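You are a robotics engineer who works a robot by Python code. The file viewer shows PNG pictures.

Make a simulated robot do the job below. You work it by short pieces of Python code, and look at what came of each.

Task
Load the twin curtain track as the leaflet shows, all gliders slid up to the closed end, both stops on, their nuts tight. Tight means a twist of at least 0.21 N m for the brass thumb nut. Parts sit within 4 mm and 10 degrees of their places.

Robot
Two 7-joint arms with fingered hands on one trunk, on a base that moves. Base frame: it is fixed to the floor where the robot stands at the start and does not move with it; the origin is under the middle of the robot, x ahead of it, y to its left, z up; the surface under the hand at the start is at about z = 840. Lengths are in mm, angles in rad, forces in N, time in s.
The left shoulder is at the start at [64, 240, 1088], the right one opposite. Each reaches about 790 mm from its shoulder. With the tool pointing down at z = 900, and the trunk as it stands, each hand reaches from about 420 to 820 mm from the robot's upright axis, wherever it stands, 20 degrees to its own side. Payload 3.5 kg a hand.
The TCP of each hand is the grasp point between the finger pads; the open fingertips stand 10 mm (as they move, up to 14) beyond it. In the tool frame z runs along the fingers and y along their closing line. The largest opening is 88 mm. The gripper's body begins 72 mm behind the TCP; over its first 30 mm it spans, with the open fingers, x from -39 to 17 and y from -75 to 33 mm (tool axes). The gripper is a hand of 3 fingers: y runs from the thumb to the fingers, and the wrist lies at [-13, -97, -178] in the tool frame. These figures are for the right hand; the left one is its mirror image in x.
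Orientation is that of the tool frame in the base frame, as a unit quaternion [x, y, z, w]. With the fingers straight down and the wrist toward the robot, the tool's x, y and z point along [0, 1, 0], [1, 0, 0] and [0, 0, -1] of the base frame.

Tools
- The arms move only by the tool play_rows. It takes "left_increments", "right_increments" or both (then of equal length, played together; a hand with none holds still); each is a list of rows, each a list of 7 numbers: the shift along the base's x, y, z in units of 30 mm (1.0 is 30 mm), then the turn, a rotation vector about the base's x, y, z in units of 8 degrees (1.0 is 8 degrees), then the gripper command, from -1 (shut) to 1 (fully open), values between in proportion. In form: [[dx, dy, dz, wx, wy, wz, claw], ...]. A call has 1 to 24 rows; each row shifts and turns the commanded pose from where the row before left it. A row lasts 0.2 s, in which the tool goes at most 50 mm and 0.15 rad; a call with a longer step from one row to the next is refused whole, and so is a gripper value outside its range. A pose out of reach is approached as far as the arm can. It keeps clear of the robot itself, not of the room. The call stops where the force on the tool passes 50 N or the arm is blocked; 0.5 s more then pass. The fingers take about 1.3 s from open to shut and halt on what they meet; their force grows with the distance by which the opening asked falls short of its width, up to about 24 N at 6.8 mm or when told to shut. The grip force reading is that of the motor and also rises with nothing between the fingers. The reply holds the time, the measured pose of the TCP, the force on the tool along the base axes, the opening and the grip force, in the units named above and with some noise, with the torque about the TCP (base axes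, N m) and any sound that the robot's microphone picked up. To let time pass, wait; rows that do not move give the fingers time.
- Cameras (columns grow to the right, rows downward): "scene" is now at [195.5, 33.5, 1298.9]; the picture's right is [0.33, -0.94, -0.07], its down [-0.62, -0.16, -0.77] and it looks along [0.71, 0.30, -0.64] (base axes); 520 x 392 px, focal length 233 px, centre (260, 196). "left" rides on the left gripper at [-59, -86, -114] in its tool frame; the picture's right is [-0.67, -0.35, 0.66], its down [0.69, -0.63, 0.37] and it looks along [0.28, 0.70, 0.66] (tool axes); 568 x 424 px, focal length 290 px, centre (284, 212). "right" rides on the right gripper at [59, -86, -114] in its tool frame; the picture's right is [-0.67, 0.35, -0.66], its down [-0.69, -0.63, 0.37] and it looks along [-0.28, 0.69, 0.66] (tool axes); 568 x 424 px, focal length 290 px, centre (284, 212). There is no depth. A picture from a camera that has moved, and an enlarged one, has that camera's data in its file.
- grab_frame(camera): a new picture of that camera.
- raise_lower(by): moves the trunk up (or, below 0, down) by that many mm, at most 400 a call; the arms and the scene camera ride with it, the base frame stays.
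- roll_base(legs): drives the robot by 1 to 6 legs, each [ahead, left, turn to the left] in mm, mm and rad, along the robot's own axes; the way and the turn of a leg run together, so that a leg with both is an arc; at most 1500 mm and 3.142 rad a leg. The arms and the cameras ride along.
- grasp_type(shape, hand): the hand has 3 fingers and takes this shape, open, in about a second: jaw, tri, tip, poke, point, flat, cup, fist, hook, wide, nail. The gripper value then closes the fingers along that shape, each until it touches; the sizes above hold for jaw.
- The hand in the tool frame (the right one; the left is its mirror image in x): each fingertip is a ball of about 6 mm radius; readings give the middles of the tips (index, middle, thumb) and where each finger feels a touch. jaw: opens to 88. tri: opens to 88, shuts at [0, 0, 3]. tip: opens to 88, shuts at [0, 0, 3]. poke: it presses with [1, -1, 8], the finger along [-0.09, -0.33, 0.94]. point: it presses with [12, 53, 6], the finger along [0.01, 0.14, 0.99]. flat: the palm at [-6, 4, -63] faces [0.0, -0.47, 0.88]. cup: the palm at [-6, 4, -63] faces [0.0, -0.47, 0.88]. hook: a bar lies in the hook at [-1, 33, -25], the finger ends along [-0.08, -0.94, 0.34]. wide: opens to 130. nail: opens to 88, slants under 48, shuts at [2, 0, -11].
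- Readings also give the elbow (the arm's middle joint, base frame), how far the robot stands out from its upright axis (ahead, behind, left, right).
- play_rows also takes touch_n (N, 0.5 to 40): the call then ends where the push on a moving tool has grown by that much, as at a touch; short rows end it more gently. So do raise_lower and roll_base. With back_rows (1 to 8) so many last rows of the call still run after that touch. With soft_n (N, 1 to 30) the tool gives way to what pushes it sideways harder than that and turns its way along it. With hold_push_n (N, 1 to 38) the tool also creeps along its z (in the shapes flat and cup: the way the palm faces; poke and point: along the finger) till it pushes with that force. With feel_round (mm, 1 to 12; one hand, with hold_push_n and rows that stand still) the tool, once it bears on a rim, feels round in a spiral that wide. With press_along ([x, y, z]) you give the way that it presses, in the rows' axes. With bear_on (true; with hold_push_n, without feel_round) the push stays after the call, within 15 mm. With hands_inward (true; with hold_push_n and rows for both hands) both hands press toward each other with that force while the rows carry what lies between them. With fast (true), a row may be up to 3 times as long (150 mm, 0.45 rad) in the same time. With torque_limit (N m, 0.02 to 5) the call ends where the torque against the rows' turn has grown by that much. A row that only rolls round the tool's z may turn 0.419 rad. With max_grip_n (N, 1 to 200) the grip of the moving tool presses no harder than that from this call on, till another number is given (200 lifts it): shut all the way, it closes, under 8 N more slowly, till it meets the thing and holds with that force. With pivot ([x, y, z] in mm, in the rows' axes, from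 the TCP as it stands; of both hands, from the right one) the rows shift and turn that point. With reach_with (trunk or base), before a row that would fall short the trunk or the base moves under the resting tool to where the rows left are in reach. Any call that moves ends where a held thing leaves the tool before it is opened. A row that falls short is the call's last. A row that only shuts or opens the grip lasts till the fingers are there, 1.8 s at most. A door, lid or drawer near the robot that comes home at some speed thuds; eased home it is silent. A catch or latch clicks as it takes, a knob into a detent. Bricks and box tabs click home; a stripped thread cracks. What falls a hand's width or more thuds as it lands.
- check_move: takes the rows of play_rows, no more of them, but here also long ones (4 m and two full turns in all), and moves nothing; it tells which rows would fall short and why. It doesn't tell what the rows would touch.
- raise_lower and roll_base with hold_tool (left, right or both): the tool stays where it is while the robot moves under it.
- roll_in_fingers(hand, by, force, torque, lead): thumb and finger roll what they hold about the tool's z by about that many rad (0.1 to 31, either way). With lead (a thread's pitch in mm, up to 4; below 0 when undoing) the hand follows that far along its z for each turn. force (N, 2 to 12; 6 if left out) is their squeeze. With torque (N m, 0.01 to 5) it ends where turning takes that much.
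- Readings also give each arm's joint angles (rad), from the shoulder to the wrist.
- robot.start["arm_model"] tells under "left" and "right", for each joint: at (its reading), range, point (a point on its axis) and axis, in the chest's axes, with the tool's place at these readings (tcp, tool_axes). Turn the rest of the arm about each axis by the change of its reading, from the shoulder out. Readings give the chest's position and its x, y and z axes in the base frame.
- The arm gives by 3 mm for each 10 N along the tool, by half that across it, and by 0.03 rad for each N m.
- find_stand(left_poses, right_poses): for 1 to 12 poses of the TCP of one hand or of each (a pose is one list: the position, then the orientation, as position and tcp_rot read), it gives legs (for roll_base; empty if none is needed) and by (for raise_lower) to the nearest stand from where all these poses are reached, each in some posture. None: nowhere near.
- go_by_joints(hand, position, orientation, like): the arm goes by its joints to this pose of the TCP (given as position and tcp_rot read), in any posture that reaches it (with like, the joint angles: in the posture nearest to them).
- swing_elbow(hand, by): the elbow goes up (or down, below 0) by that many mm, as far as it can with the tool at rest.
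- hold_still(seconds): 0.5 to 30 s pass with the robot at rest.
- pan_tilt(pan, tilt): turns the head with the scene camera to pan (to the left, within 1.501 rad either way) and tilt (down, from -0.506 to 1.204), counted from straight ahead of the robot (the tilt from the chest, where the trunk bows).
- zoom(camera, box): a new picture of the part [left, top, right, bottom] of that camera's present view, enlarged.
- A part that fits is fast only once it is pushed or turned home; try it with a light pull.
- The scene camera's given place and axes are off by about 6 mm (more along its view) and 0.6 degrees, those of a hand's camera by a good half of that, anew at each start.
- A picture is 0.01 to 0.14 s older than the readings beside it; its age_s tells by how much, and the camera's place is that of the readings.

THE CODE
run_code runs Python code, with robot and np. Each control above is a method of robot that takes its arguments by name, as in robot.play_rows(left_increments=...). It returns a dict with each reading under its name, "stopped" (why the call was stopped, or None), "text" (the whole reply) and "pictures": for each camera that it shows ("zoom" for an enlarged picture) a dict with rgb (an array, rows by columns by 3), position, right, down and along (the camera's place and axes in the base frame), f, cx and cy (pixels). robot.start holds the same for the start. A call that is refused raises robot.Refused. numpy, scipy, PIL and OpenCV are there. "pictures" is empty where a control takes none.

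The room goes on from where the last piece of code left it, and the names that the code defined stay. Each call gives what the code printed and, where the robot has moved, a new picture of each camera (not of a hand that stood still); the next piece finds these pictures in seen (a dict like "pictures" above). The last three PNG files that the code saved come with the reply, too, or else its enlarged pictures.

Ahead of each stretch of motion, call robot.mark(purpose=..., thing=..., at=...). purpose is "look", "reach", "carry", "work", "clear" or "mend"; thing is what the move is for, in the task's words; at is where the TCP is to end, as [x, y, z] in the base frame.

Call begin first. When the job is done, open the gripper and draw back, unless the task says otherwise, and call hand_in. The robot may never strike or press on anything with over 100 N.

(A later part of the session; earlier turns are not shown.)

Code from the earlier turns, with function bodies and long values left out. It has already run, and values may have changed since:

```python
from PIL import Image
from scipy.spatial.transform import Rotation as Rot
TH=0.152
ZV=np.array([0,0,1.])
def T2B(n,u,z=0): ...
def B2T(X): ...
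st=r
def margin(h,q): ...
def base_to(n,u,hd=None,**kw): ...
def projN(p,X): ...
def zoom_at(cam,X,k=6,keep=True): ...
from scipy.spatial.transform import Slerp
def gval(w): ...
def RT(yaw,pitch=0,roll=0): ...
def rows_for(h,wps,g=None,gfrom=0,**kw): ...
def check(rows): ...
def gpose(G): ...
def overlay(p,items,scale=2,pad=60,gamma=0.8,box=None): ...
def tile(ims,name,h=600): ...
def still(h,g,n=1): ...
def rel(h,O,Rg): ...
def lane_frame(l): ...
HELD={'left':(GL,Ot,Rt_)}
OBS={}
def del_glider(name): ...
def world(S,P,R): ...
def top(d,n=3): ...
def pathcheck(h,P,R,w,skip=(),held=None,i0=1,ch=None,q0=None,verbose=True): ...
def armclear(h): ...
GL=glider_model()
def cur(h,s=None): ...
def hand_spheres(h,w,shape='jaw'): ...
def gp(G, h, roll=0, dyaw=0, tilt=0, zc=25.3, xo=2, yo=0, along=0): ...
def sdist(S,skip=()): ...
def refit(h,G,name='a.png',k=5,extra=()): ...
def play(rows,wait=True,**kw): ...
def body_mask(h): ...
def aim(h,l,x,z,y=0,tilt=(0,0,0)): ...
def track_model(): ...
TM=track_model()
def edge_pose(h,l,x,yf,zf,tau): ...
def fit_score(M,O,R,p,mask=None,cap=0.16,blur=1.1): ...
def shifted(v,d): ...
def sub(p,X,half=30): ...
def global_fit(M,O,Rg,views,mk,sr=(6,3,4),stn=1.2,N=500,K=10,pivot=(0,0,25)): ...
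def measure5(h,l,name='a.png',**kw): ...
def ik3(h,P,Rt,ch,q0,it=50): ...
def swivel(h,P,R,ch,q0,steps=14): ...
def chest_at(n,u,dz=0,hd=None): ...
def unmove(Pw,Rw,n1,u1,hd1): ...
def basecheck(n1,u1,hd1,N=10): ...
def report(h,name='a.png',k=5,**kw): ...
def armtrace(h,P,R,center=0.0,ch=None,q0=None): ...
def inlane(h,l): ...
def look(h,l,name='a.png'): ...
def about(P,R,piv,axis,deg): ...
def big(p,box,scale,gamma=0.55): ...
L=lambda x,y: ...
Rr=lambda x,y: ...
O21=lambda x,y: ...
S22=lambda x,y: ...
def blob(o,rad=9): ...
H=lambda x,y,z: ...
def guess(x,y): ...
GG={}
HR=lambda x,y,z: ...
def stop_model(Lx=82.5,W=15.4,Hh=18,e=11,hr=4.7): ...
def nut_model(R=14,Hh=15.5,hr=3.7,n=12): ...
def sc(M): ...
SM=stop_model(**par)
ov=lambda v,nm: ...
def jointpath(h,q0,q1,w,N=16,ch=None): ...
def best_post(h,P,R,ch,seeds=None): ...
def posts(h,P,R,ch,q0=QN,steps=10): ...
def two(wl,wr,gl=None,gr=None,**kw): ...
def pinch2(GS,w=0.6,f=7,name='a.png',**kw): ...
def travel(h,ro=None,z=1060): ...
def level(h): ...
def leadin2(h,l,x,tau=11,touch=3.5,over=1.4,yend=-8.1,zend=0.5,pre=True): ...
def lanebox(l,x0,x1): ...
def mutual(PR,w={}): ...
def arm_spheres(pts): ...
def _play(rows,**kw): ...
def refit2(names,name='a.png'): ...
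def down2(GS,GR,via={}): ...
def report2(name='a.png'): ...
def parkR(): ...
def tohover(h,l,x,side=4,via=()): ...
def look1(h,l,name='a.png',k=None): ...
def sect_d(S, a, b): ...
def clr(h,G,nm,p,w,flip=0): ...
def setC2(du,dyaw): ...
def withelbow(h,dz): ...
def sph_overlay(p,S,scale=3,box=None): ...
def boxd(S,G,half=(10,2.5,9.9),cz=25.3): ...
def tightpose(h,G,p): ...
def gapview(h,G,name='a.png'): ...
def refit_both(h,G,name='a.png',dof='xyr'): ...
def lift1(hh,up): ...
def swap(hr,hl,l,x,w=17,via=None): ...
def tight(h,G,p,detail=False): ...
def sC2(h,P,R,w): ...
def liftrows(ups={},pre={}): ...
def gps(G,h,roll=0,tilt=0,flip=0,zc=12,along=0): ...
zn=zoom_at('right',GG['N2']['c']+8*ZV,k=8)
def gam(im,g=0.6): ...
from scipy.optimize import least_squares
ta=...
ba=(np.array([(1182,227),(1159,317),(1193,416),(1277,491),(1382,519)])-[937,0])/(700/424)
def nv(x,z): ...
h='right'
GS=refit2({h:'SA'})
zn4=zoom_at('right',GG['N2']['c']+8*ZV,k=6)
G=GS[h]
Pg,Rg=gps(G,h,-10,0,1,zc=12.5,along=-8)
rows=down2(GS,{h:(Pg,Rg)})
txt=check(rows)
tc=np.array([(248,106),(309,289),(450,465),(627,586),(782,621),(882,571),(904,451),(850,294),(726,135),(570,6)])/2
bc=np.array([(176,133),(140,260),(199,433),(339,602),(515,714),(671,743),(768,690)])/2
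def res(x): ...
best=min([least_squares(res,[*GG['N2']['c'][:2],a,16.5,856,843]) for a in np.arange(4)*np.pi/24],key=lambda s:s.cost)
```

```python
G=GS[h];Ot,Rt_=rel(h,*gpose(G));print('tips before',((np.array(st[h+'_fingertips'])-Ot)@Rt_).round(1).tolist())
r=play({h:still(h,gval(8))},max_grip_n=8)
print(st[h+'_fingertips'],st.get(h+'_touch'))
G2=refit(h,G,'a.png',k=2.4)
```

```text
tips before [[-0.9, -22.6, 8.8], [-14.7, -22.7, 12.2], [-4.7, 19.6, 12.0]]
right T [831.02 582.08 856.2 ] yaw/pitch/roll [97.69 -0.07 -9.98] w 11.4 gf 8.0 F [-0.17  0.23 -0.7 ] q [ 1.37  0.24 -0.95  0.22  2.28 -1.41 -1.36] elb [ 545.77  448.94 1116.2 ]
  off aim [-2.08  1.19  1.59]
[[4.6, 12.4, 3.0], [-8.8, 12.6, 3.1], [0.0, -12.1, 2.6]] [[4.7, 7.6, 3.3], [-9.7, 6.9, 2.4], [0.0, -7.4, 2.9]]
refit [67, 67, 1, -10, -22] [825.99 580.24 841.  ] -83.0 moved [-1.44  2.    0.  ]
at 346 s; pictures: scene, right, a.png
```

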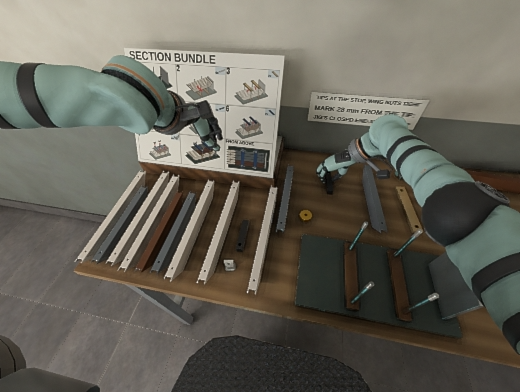

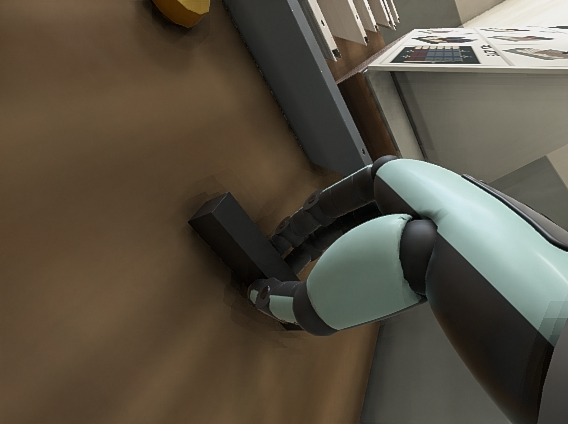

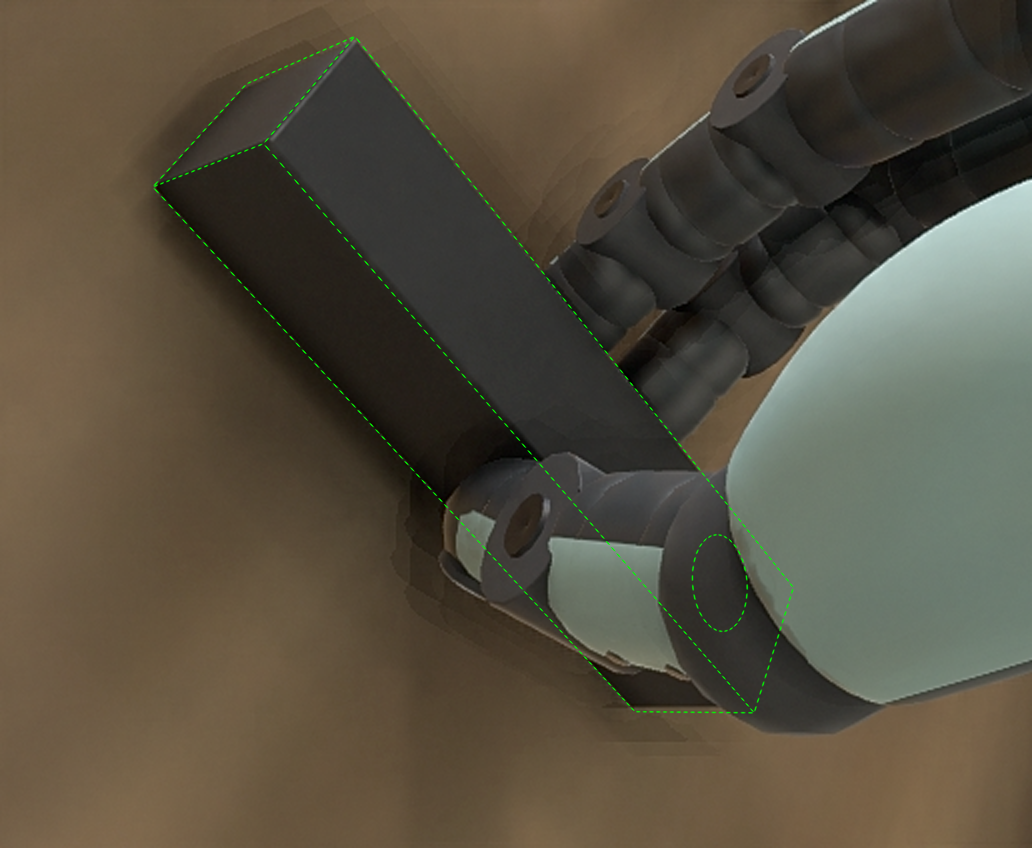

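```python
HELD[h]=(SM,)+rel(h,*gpose(G2));OBS.pop('SA',None)
P0,R0=cur(h);Pk,Rk=parkR();Rk=RT(5,-12,-6)
W=[(P0+T2B(-5,0,45),R0,18),(P0+T2B(-25,-30,150),Slerp([0,1],Rot.from_matrix([R0,Rk]))(0.3).as_matrix()),(Pk,Rk)]
rows,P,R=rows_for(h,W);pathcheck(h,P,R,12,held=HELD[h],i0=2);print(check({h:rows})[:300]);armtrace(h,P,R)
```

```text
16 rows | hand table:22@2 GR:73@2 GL:73@2 wall:102@2 N2:107@2 | arm post1:55@2 post0:82@2 | held table:17@2 N2:84@2 GR:92@4 | margin 0.22 ik err 0.0
every row is in reach
right fingertips at the last pose, as now bent (base frame): [[755.0, 528.0, 1149.0], [758.0, 514.0, 1150.0], [734.0, 517.0, 1144.0]]
1 [829. 582. 865.] [ 1.34  0.29 -0.97  0.35  2.26 -1.4  -1.28] 0.0 post1:56 post0:84 elb [ 550.  431. 1110.]
2 [828. 582. 882.] [ 1.33  0.37 -0.98  0.52  2.24 -1.39 -1.18] 0.0 post1:63 post0:86 elb [ 550.  407. 1111.]
3 [825. 581. 900.] [ 1.33  0.43 -0.99  0.63  2.24 -1.39 -1.1 ] 0.0 post1:73 post0:93 elb [ 551.  391. 1116.]
4 [821. 575. 925.] [ 1.31  0.56 -1.02  0.89  2.18 -1.28 -0.91] 0.0 post1:91 jigplate:100 elb [ 546.  352. 1123.]
5 [816. 567. 953.] [ 1.31  0.68 -1.05  1.1   2.11 -1.17 -0.7 ] 0.1 post1:114 jigplate:117 elb [ 539.  318. 1136.]
6 [810. 559. 982.] [ 1.33  0.79 -1.09  1.26  2.02 -1.08 -0.49] 0.1 post1:138 jigplate:139 elb [ 531.  293. 1154.]
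7 [ 806.  548. 1007.] [ 1.37  0.88 -1.12  1.39  1.93 -1.01 -0.28] 0.0 post1:160 jigplate:162 elb [ 524.  273. 1173.]
8 [ 806.  532. 1025.] [ 1.39  0.95 -1.14  1.47  1.84 -0.97 -0.09] 0.0 post1:176 jigplate:178 elb [ 515.  257. 1188.]
9 [ 807.  515. 1042.] [ 1.42  1.02 -1.17  1.54  1.75 -0.94  0.1 ] 0.0 post1:191 jigplate:192 elb [ 506.  243. 1203.]
10 [ 808.  497. 1058.] [ 1.45  1.08 -1.19  1.59  1.67 -0.95  0.3 ] 0.0 post1:205 jigplate:206 elb [ 497.  233. 1216.]
11 [ 808.  480. 1075.] [ 1.48  1.13 -1.21  1.64  1.6  -0.97  0.49] 0.0 jigplate:216 post1:219 elb [ 489.  224. 1228.]
12 [ 809.  462. 1092.] [ 1.52  1.17 -1.22  1.67  1.54 -1.02  0.67] 0.0 jigplate:225 post0:228 elb [ 481.  218. 1239.]
13 [ 810.  445. 1108.] [ 1.55  1.21 -1.23  1.69  1.51 -1.09  0.84] 0.0 jigplate:234 post0:234 elb [ 475.  213. 1250.]
14 [ 811.  428. 1125.] [ 1.59  1.23 -1.24  1.7   1.49 -1.17  0.99] 0.0 post0:239 jigplate:240 elb [ 470.  210. 1259.]
15 [ 811.  410. 1142.] [ 1.63  1.25 -1.25  1.7   1.49 -1.25  1.14] 0.0 post0:243 wall:243 elb [ 466.  209. 1269.]
16 [ 812.  401. 1150.] [ 1.65  1.26 -1.26  1.7   1.49 -1.3   1.2 ] 0.0 wall:244 post0:245 elb [ 464.  209. 1273.]
at 346 s; pictures: scene
```

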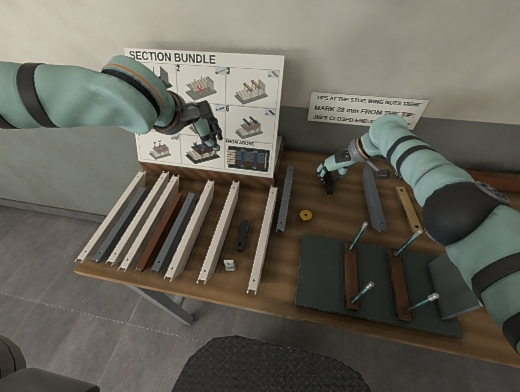

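```python
robot.mark(purpose='carry',thing='black stop',at=[float(v) for v in Pk])
r=play({h:rows});print(r['stopped'])
report(h,'a.png',k=2.4,sr=(2,2,2),stn=0.8,N=200,pivot=(-4,0,12))
print('weight',robot.hold_still is not None and st[h+'_ft_force'])
BW=(70,570,TH);basecheck(*BW)
G=GG['W5']
for ro,dy in[(-10,0),(-10,-5),(-10,-10),(-15,-5),(-15,-10),(-20,-10)]:
    P,R=gp(G,'left',ro,dy,0,zc=25.5);print(ro,dy,top(sdist(world(hand_spheres('left',15),P,R),('W5','W5_foot')),3))
```

```text
right T [ 814.23  402.45 1149.1 ] yaw/pitch/roll [  4.95 -12.03  -6.21] w 11.4 gf 8.0 F [-0.81  0.63 -0.7 ] q [ 1.63  1.25 -1.23  1.69  1.49 -1.32  1.2 ] elb [ 466.51  209.58 1269.  ]
  off aim [ 3.92  0.12 -0.33]
None
scores [116, 116, 116, 116, 116, 116, 116]
tips in part frame [[0.5, -12.5, 13.3], [-13.7, -12.6, 15.6], [-4.5, 11.9, 14.2]] normal in tool [ 0.02 -1.   -0.01]
weight [-0.9, 0.5, -0.7]
left during base move: leaflet2:140 prop2:166 C2:184 C1:185
right during base move: wall:120 post1:179 jigplate:185 leaflet_top:196
-10 0 C2:12 table:18 SB:20
-10 -5 C2:14 table:18 SB:21
-10 -10 C2:17 table:18 SB:21
-15 -5 C2:12 table:18 SB:21
-15 -10 C2:15 table:18 SB:21
-20 -10 C2:12 table:17 SB:22
at 351 s; pictures: scene, right, a.png
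```

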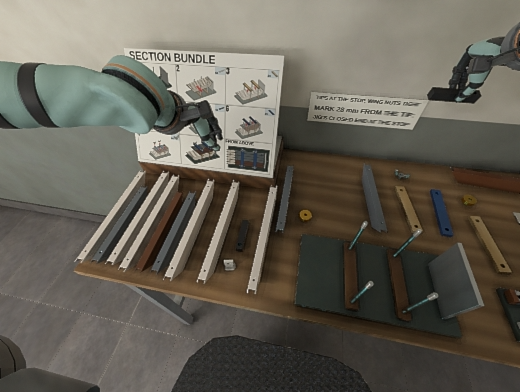

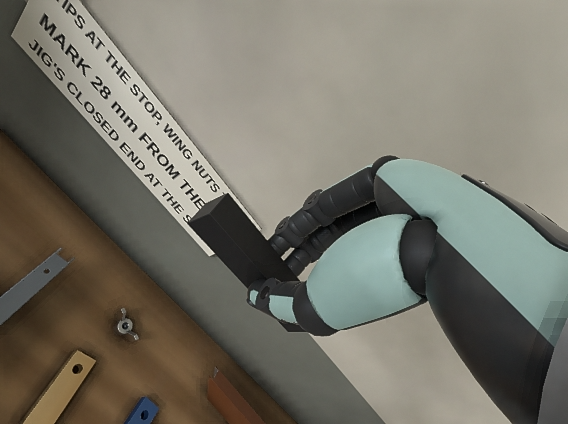

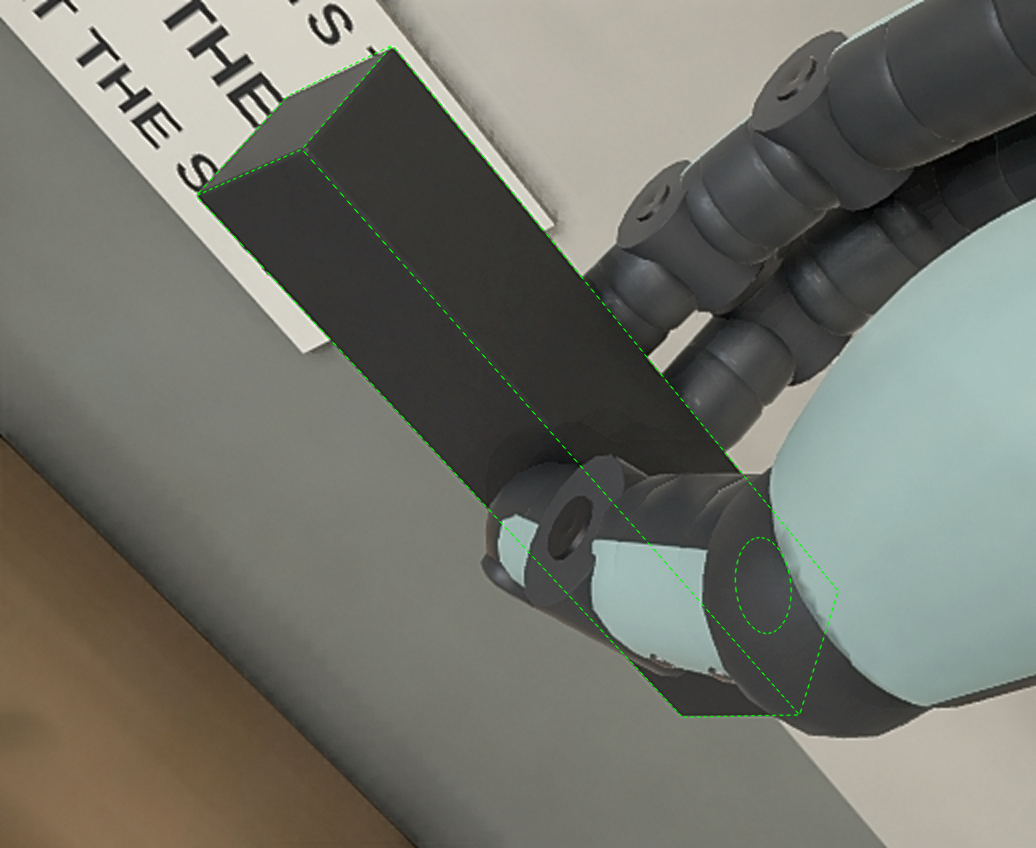

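```python
G=GG['W5'];Pg,Rg=gp(G,'left',-10,0,0,zc=25.5)
robot.mark(purpose='reach',thing='white glider',at=[float(v) for v in Pg])
r=base_to(*BW);print(r['stopped'])
hl='left'
rows,P,R=rows_for(hl,[(Pg+T2B(0,0,85),Rg,45),(Pg+32*ZV,Rg,25)])
pathcheck(hl,P,R,16);print(check({hl:rows})[:300])
ex=rows_for(hl,[(Pg+T2B(0,0,85),Rg,45),(Pg,Rg,25)])[0];print(check({hl:ex})[:300])
zs=zoom_at('scene',G['c']+17*ZV,k=6);zl=zoom_at('left',G['c']+17*ZV,k=5);Ms=[(GL,*gpose(G))]
tile([overlay(zs,Ms,scale=2,box=[0,0,520,392]),overlay(zl,Ms,scale=2,box=[0,0,568,424])],'a.png',600)
```

```text
base [ 73.3  568.35] 0.157 out [661.0, 261.0, 551.0, 512.0]
None
7 rows | hand W5:18@7 C2:25@7 SB:43@7 W5_foot:45@7 C1:50@7 | arm C2:155@7 C1:169@7 | held  | margin 0.21 ik err 0.0
every row is in reach
left fingertips at the last pose, as now bent (base frame): [[405.0, 866.0, 902.0], [398.0, 879.0, 900.0], [376.0, 860.0, 901.0]]
every row is in reach
left fingertips at the last pose, as now bent (base frame): [[405.0, 866.0, 870.0], [398.0, 879.0, 868.0], [376.0, 860.0, 869.0]]
at 352 s; pictures: scene, right, left, a.png
```

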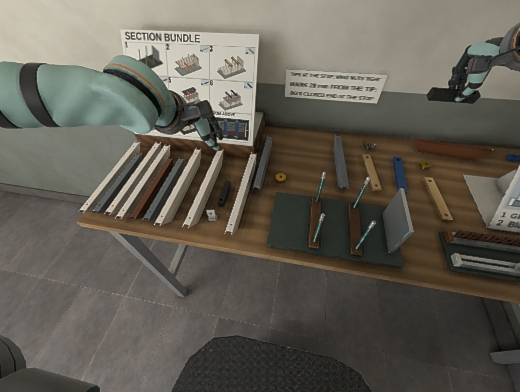

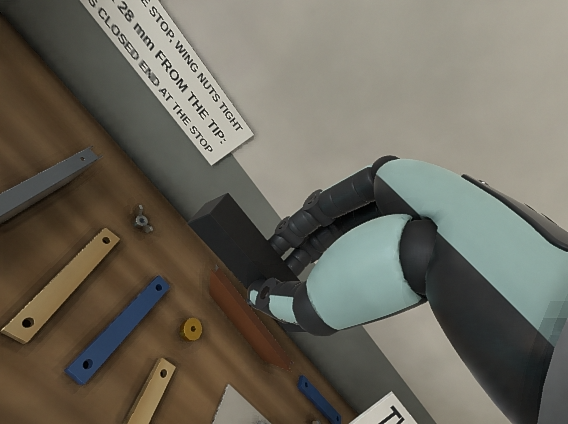

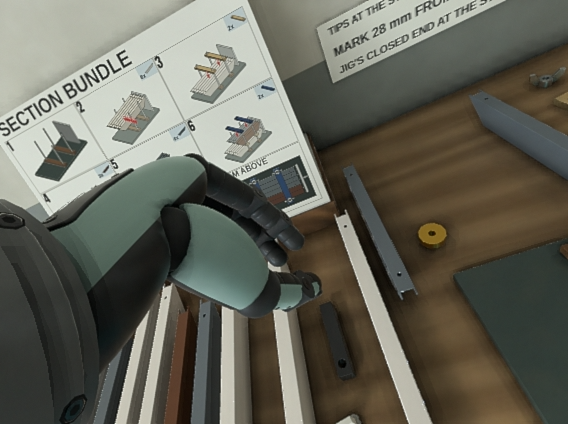

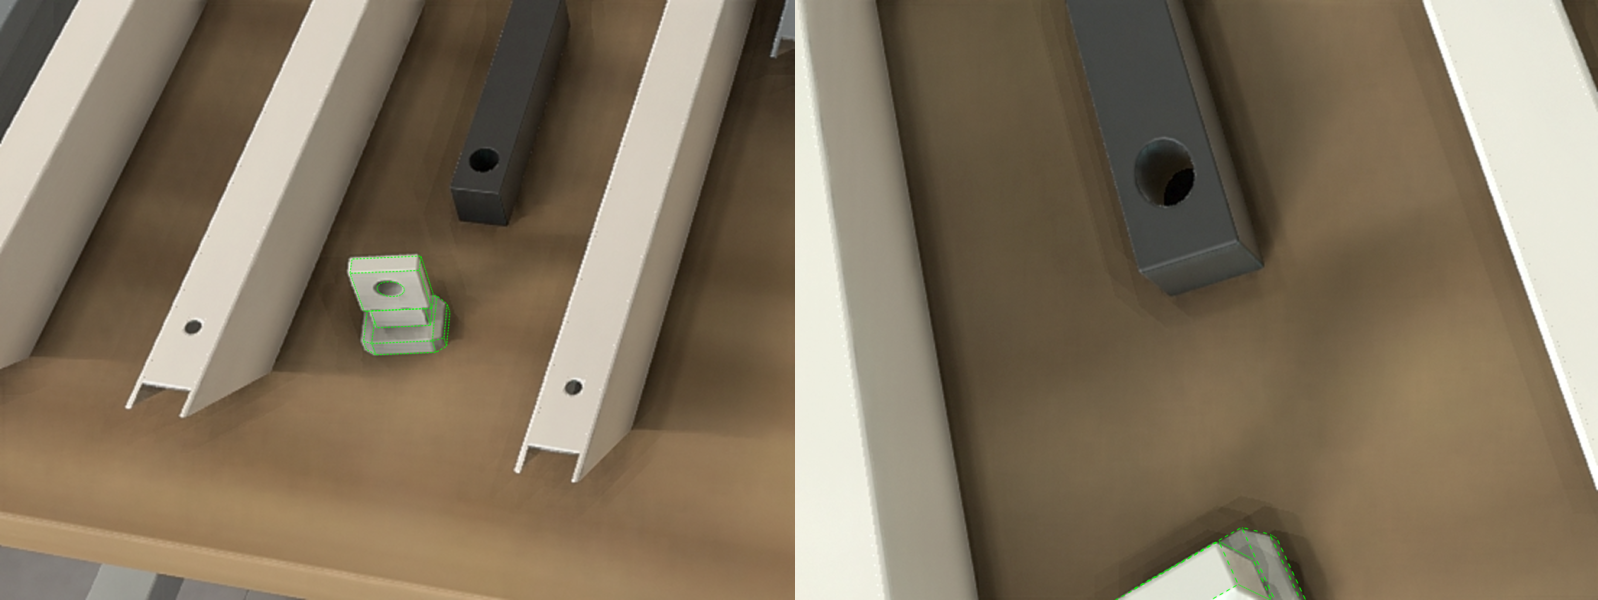

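```python
r=play({hl:rows});print(r['stopped'])
GS=refit2({hl:'W5'})
GR={hl:gp(GS[hl],hl,-10,0,0,zc=25.0)}
rows=down2(GS,GR)
```

```text
left T [516.88 796.62 902.7 ] yaw/pitch/roll [ 13.41  -0.11 -10.03] w 16.0 gf 0.1 F [ 0.3  -0.05 -0.2 ] q [ 1.3   1.33 -1.6   2.27  0.89 -1.24  2.26] elb [ 306.4  1053.86 1201.6 ]
  off aim [-4.16 -3.81  1.67]
None
refit [111, 111, 111, 111, 111] [519.04 800.64 841.  ] 13.4 moved [-0.23 -0.04  0.  ]
arm C2:159 C1:172 C3:177 | hand W5:18 C2:29 W5_foot:46 SB:47
5 rows | hand W5:5@5 C2:12@5 W5_foot:13@5 table:18@5 SB:20@5 | arm C2:124@5 C1:140@5 | held  | margin 0.26 ik err 0.0
tips at grasp [[7.0, 14.6, 26.3], [-7.7, 13.7, 24.2], [1.8, -14.2, 25.6]]
every row is in reach
left fingertips at the last pose, as now bent (base frame): [[408.0, 870.0, 868.0], [402.0, 884.0,
at 354 s; pictures: scene, right, left, a.png
```

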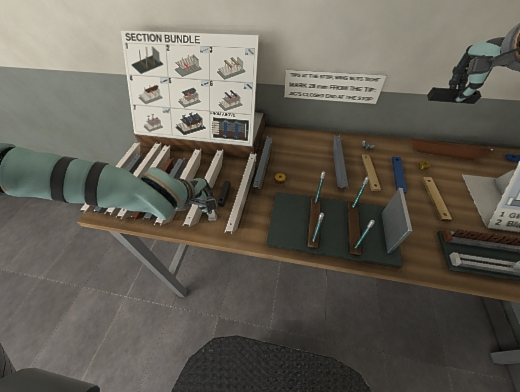

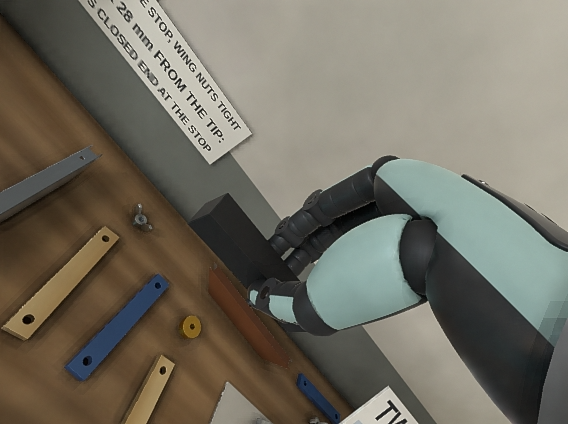

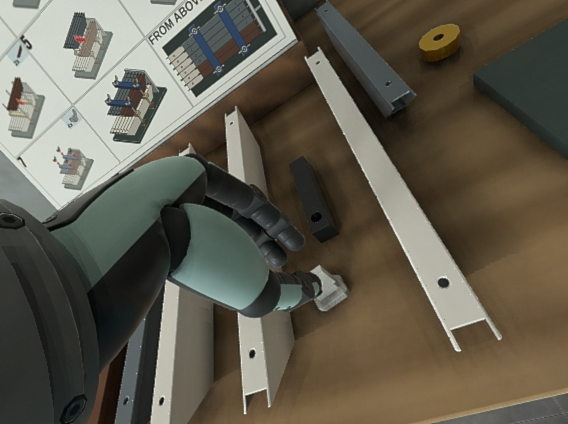

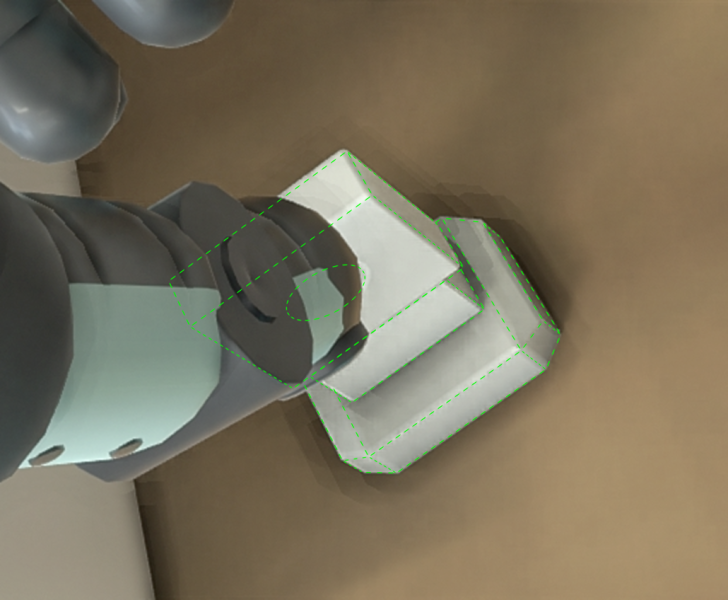

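```python
r=play(rows,touch_n=3);print(r['stopped'])
GS[hl]=refit(hl,GS[hl],'a.png',k=5)
Ot,Rt_=rel(hl,*gpose(GS[hl]));print('tips',((np.array(st[hl+'_fingertips'])-Ot)@Rt_).round(1).tolist())
```

```text
left T [521.04 800.64 869.5 ] yaw/pitch/roll [ 13.41  -0.08 -10.19] w 16.0 gf 0.2 F [ 0.53  0.83 -0.3 ] q [ 1.22  1.28 -1.61  2.2   0.78 -1.2   2.27] elb [ 310.04 1048.54 1180.8 ]
  off aim [0.21 0.97 1.25]
None
refit [65, 65, 65, 65, 13] [519.78 801.62 841.  ] 14.1 moved [0.75 0.98 0.  ]
tips [[7.0, 14.0, 27.6], [-7.6, 13.3, 25.4], [1.6, -14.7, 26.9]]
at 356 s; pictures: scene, left, a.png
```

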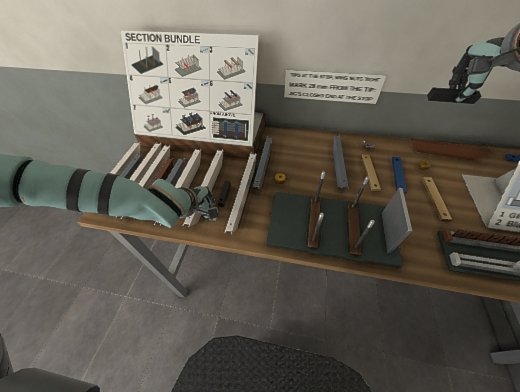

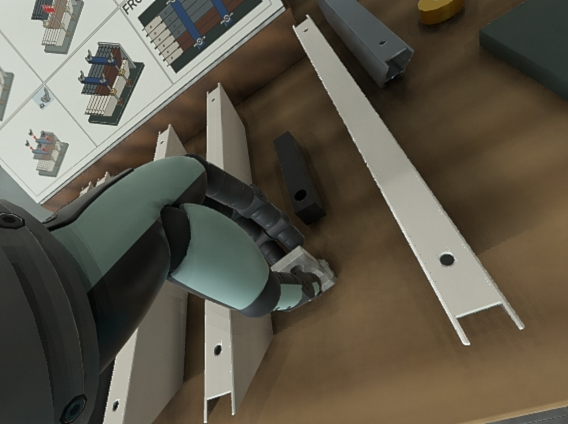

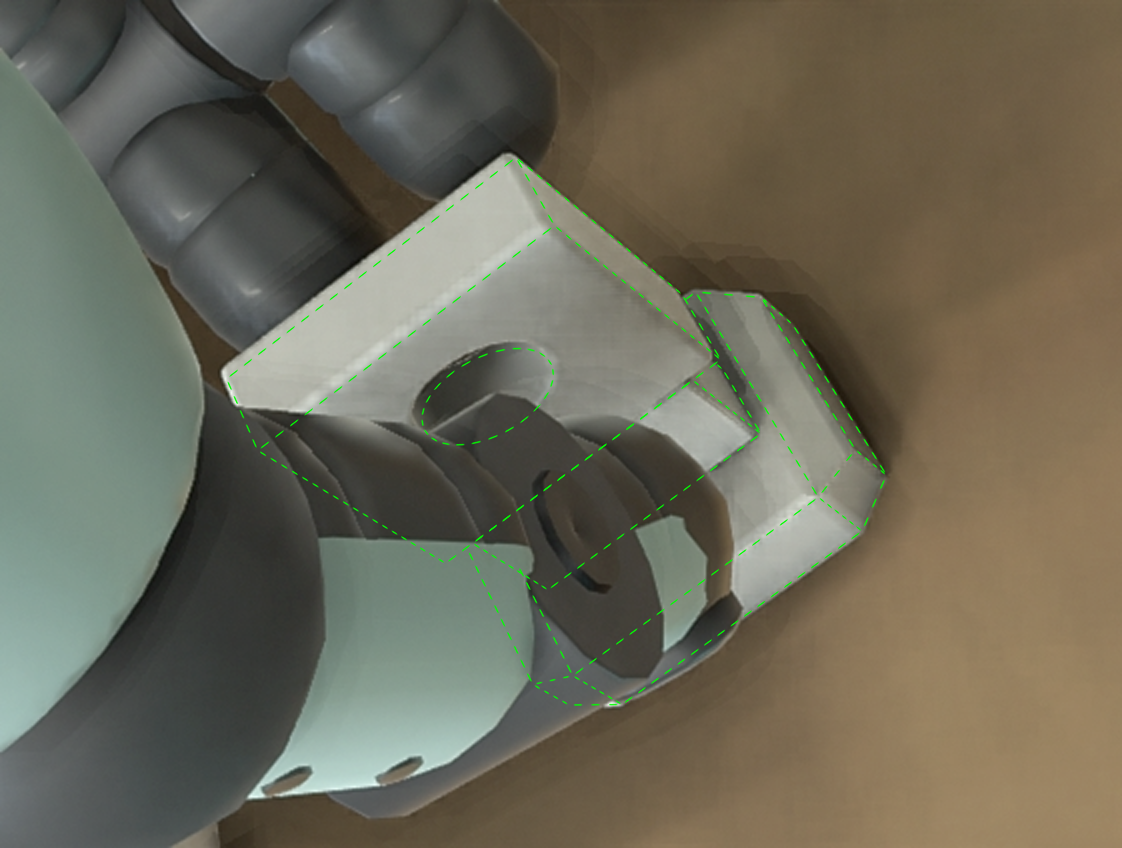

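```python
pinch2(GS)
del_glider('W5')
rows,ok=lift1(hl,T2B(0,0,55))
```

```text
left tips before [[7.0, 14.0, 27.6], [-7.6, 13.3, 25.4], [1.6, -14.7, 26.9]]
left T [521.23 800.61 869.8 ] yaw/pitch/roll [ 13.41  -0.11 -10.03] w 1.8 gf 7.1 F [-0.66  0.3   0.1 ] q [ 1.22  1.28 -1.61  2.2   0.78 -1.2   2.27] elb [ 310.04 1048.54 1180.8 ]
  off aim [0.07 0.02 0.25]
[[-4.7, 6.6, 2.1], [9.2, 6.5, 3.4], [-0.2, -6.6, 2.5]] [[-6.0, 3.0, 3.4], [8.8, 1.4, 3.4], [-1.4, -3.1, 2.3]]
scores [106, 106, 106, 106, 106, 105, 105]
tips in part frame [[6.1, 7.0, 27.3], [-7.3, 8.2, 23.6], [0.7, -5.7, 25.4]] normal in tool [0.09 1.   0.04]
8 rows | hand C2:14@1 table:24@1 SB:29@1 C1:48@1 C3:85@1 | arm C2:129@1 C1:145@1 | held table:6@1 C2:23@1 SB:32@1 | margin 0.21 ik err 0.0
every row is in reach
left fingertips at the last pose, as now bent (base frame): [[448.0, 830.0, 10
at 357 s; pictures: scene, left, a.png
```

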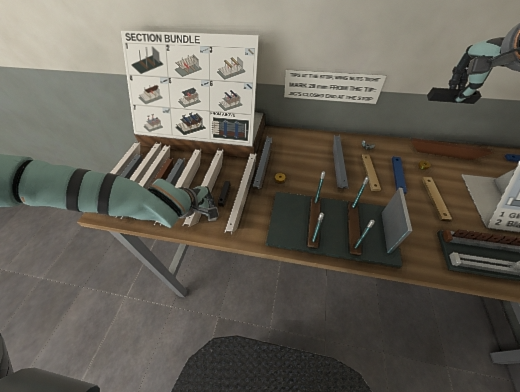

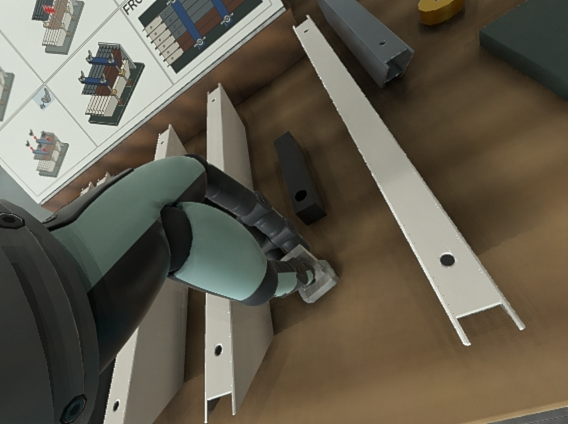

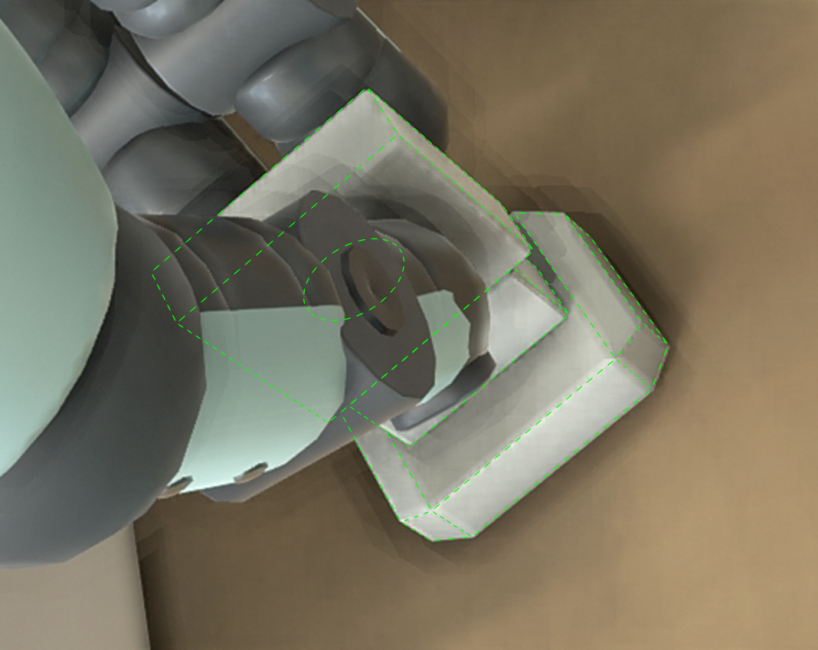

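```python
robot.mark(purpose='carry',thing='white glider',at=[float(v) for v in aim(hl,'F',-44,0.5)[0]])
r=play({hl:rows});print(r['stopped'])
report(hl,'a.png',k=5)
LS=(85,38,TH);basecheck(*LS)
for b in[(85,38),(85,60),(75,80),(75,105)]:
    for x in(-44,73):
        P,R=aim(hl,'F',x,0.5);bp=best_post(hl,P,R,chest_at(*b,-70));print(b,x,None if bp is None else round(margin(hl,bp[0]),2))
```

```text
left T [ 563.5   758.22 1058.8 ] yaw/pitch/roll [-4.19 -3.45 -9.47] w 0.8 gf 7.4 F [-0.44 -0.24 -0.6 ] q [ 1.63  1.41 -1.44  2.17  1.41 -1.11  1.63] elb [ 299.32 1047.25 1271.8 ]
  off aim [-0.14 -0.48 -1.4 ]
None
scores [124, 124, 124, 124, 123, 123, 123]
tips in part frame [[6.8, 7.2, 26.9], [-7.7, 7.8, 23.0], [0.0, -5.5, 24.8]] normal in tool [0.13 0.99 0.1 ]
left during base move: post1:59 post3:60 jigplate:68 post2:83
right during base move: sidewall:35 leaflet_top:55 leaflet:59 prop:80
(85, 38) -44 0.42
(85, 38) 73 0.6
(85, 60) -44 0.35
(85, 60) 73 0.62
(75, 80) -44 0.28
(75, 80) 73 0.62
(75, 105) -44 0.19
(75, 105) 73 0.58
at 359 s; pictures: scene, left, a.png
```

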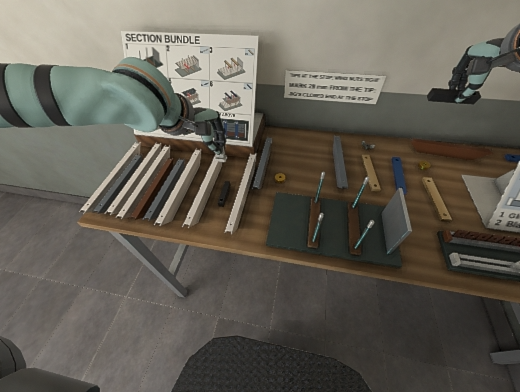

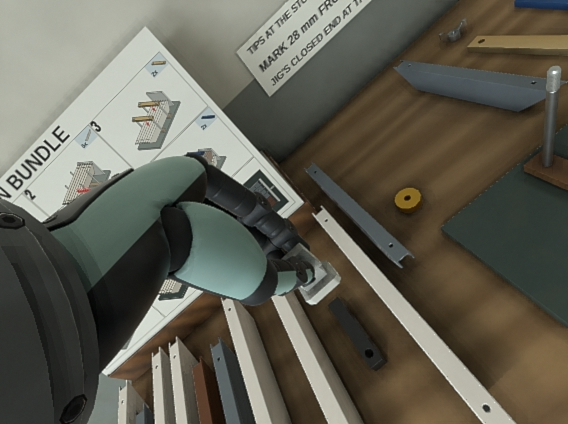

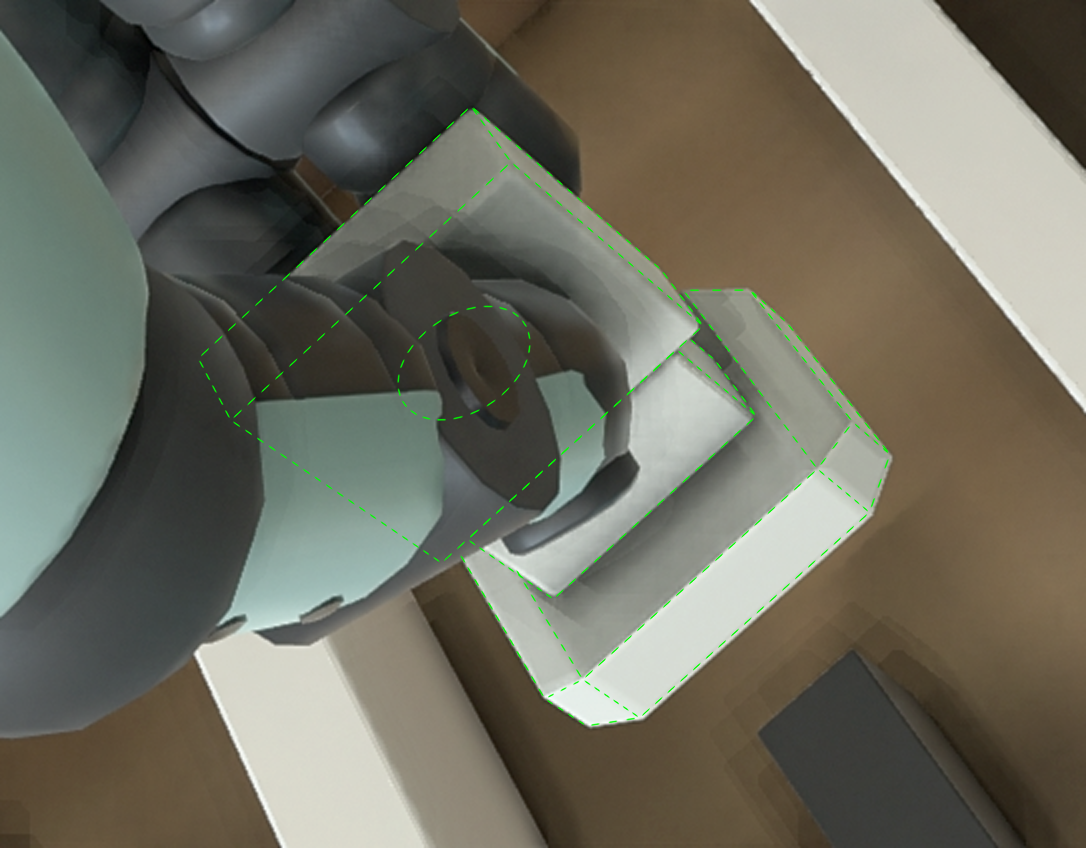

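```python
LS=(78,78,TH)
r=base_to(*LS);print(r['stopped'])
h='left';l='F';XL=-46
rows,P,R=tohover(h,l,XL)
Ph,Rh=edge_pose(h,l,XL,-6.6,14.5,10)
ex=rows_for(h,[(Ph+T2B(0,4,50),Rh,45),(Ph,Rh,18),aim(h,l,XL,0),aim(h,l,76,0)])[0];print(len(ex),check({h:ex})[:300])
Pr,Rr=cur('right');mutual({'left':(P,R),'right':(np.repeat(Pr[None],len(P),0),Rot.from_matrix([Rr]*len(P)))})
Ol,Rl=lane_frame('F')
zs=zoom_at('scene',Ol+Rl@np.array([0,0,15]),k=6)
Ms=[(GL,Ol+Rl@np.array([x,0,0]),Rl) for x in(-9,15)]+[(TM,Ol,Rl)]
Image.fromarray(overlay(zs,Ms,scale=2.4,box=[0,0,520,392])).save('a.png')
```

```text
base [72.53 76.6 ] 0.144 out [657.0, 261.0, 548.0, 513.0]
None
14 rows | hand gF:15@14 studF:16@14 trackF:22@14 trackB:39@14 studB:40@14 | arm gF:156@14 studF:173@14 | held trackF:4@14 gF:13@13 studF:14@14 | margin 0.32 ik err 0.0
every row is in reach
left fingertips at the last pose, as now bent (base frame): [[533.0, -83.0, 896.0], [530.0, -69.0, 894.0], [519.0, -80.0, 896.0]]
18 every row is in reach
left fingertips at the last pose, as now bent (base frame): [[510.0, 37.0, 882.0], [508.0, 51.0, 880.0], [496.0, 41.0, 880.0]]
between hands [331, 313, 278, 246, 217, 192, 172, 156, 134, 120, 115, 120, 132, 144, 150]
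at 362 s; pictures: scene, right, left, a.png
```

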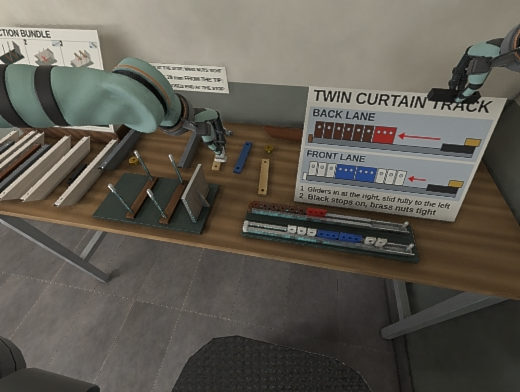

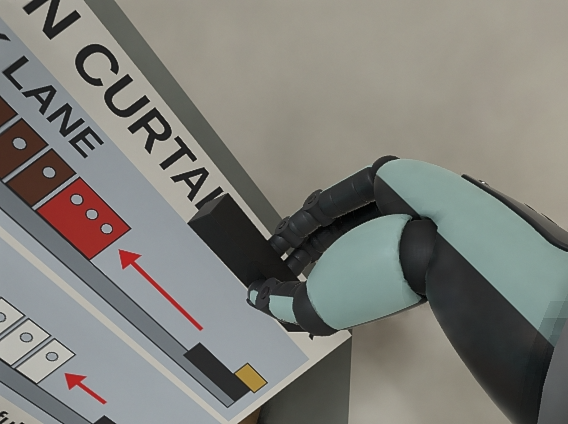

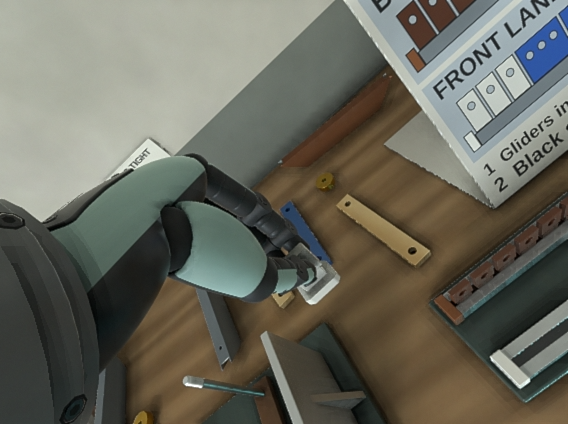

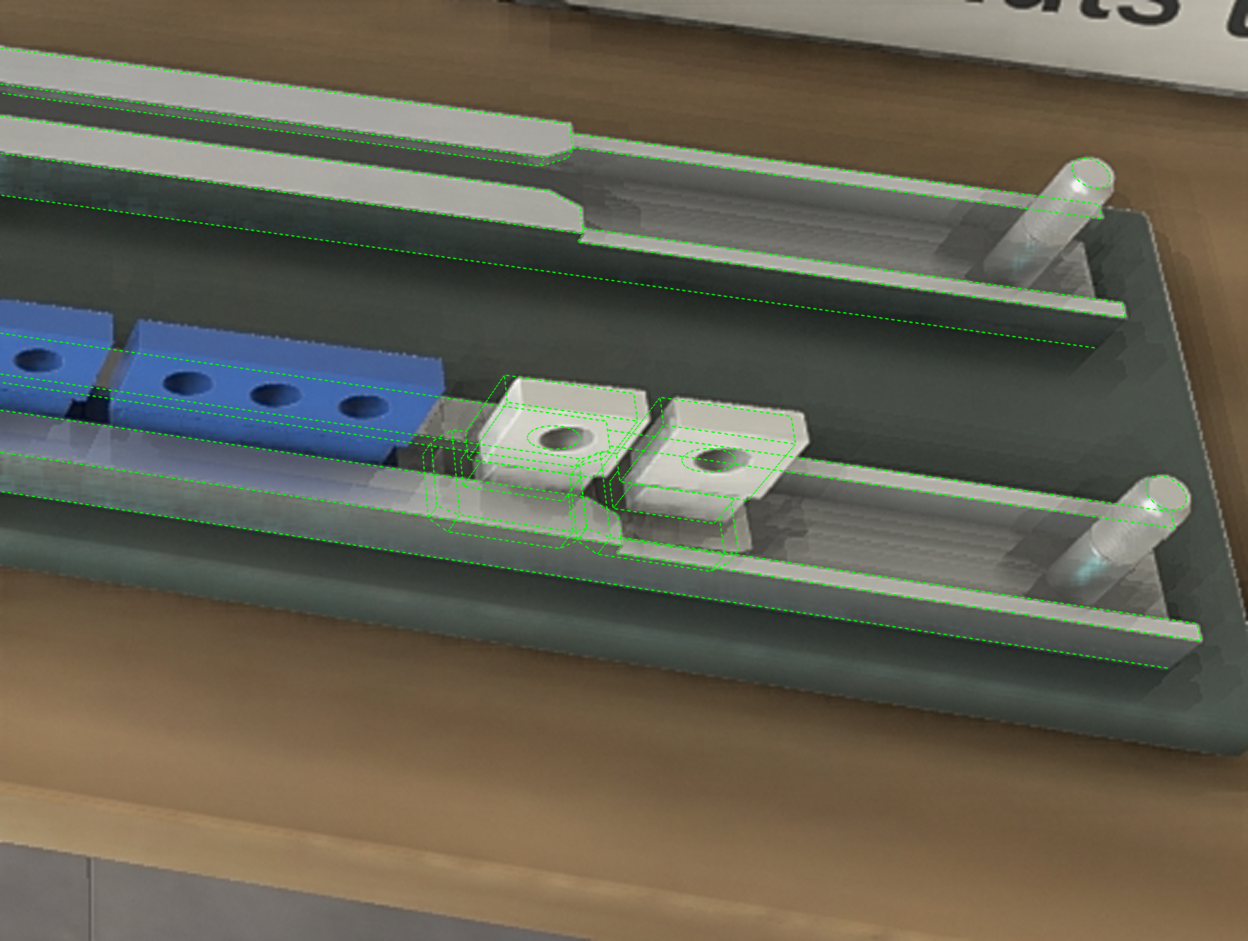

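```python
r=play({h:rows},touch_n=None) if False else play({h:rows});print(r['stopped'])
pos,ang=measure5(h,l)
```

```text
left T [ 507.39 -156.23  897.8 ] yaw/pitch/roll [-6.29  3.21 -9.59] w 2.1 gf 5.4 F [ 0.04 -0.41  0.1 ] q [ 1.66 -0.08 -1.57  1.18  1.3  -1.35  2.16] elb [ 398.52  172.55 1161.3 ]
  off aim [-1.28 -1.75 -1.2 ]
None
scores [188, 187, 187, 187, 187, 187, 187]
track seen [-0.28  1.27  1.29] [-0.   -0.01  0.  ] | part in lane [-48.87   1.68  14.46] [ 8.27  1.37 -1.72]
at 366 s; pictures: scene, right, left, a.png
```

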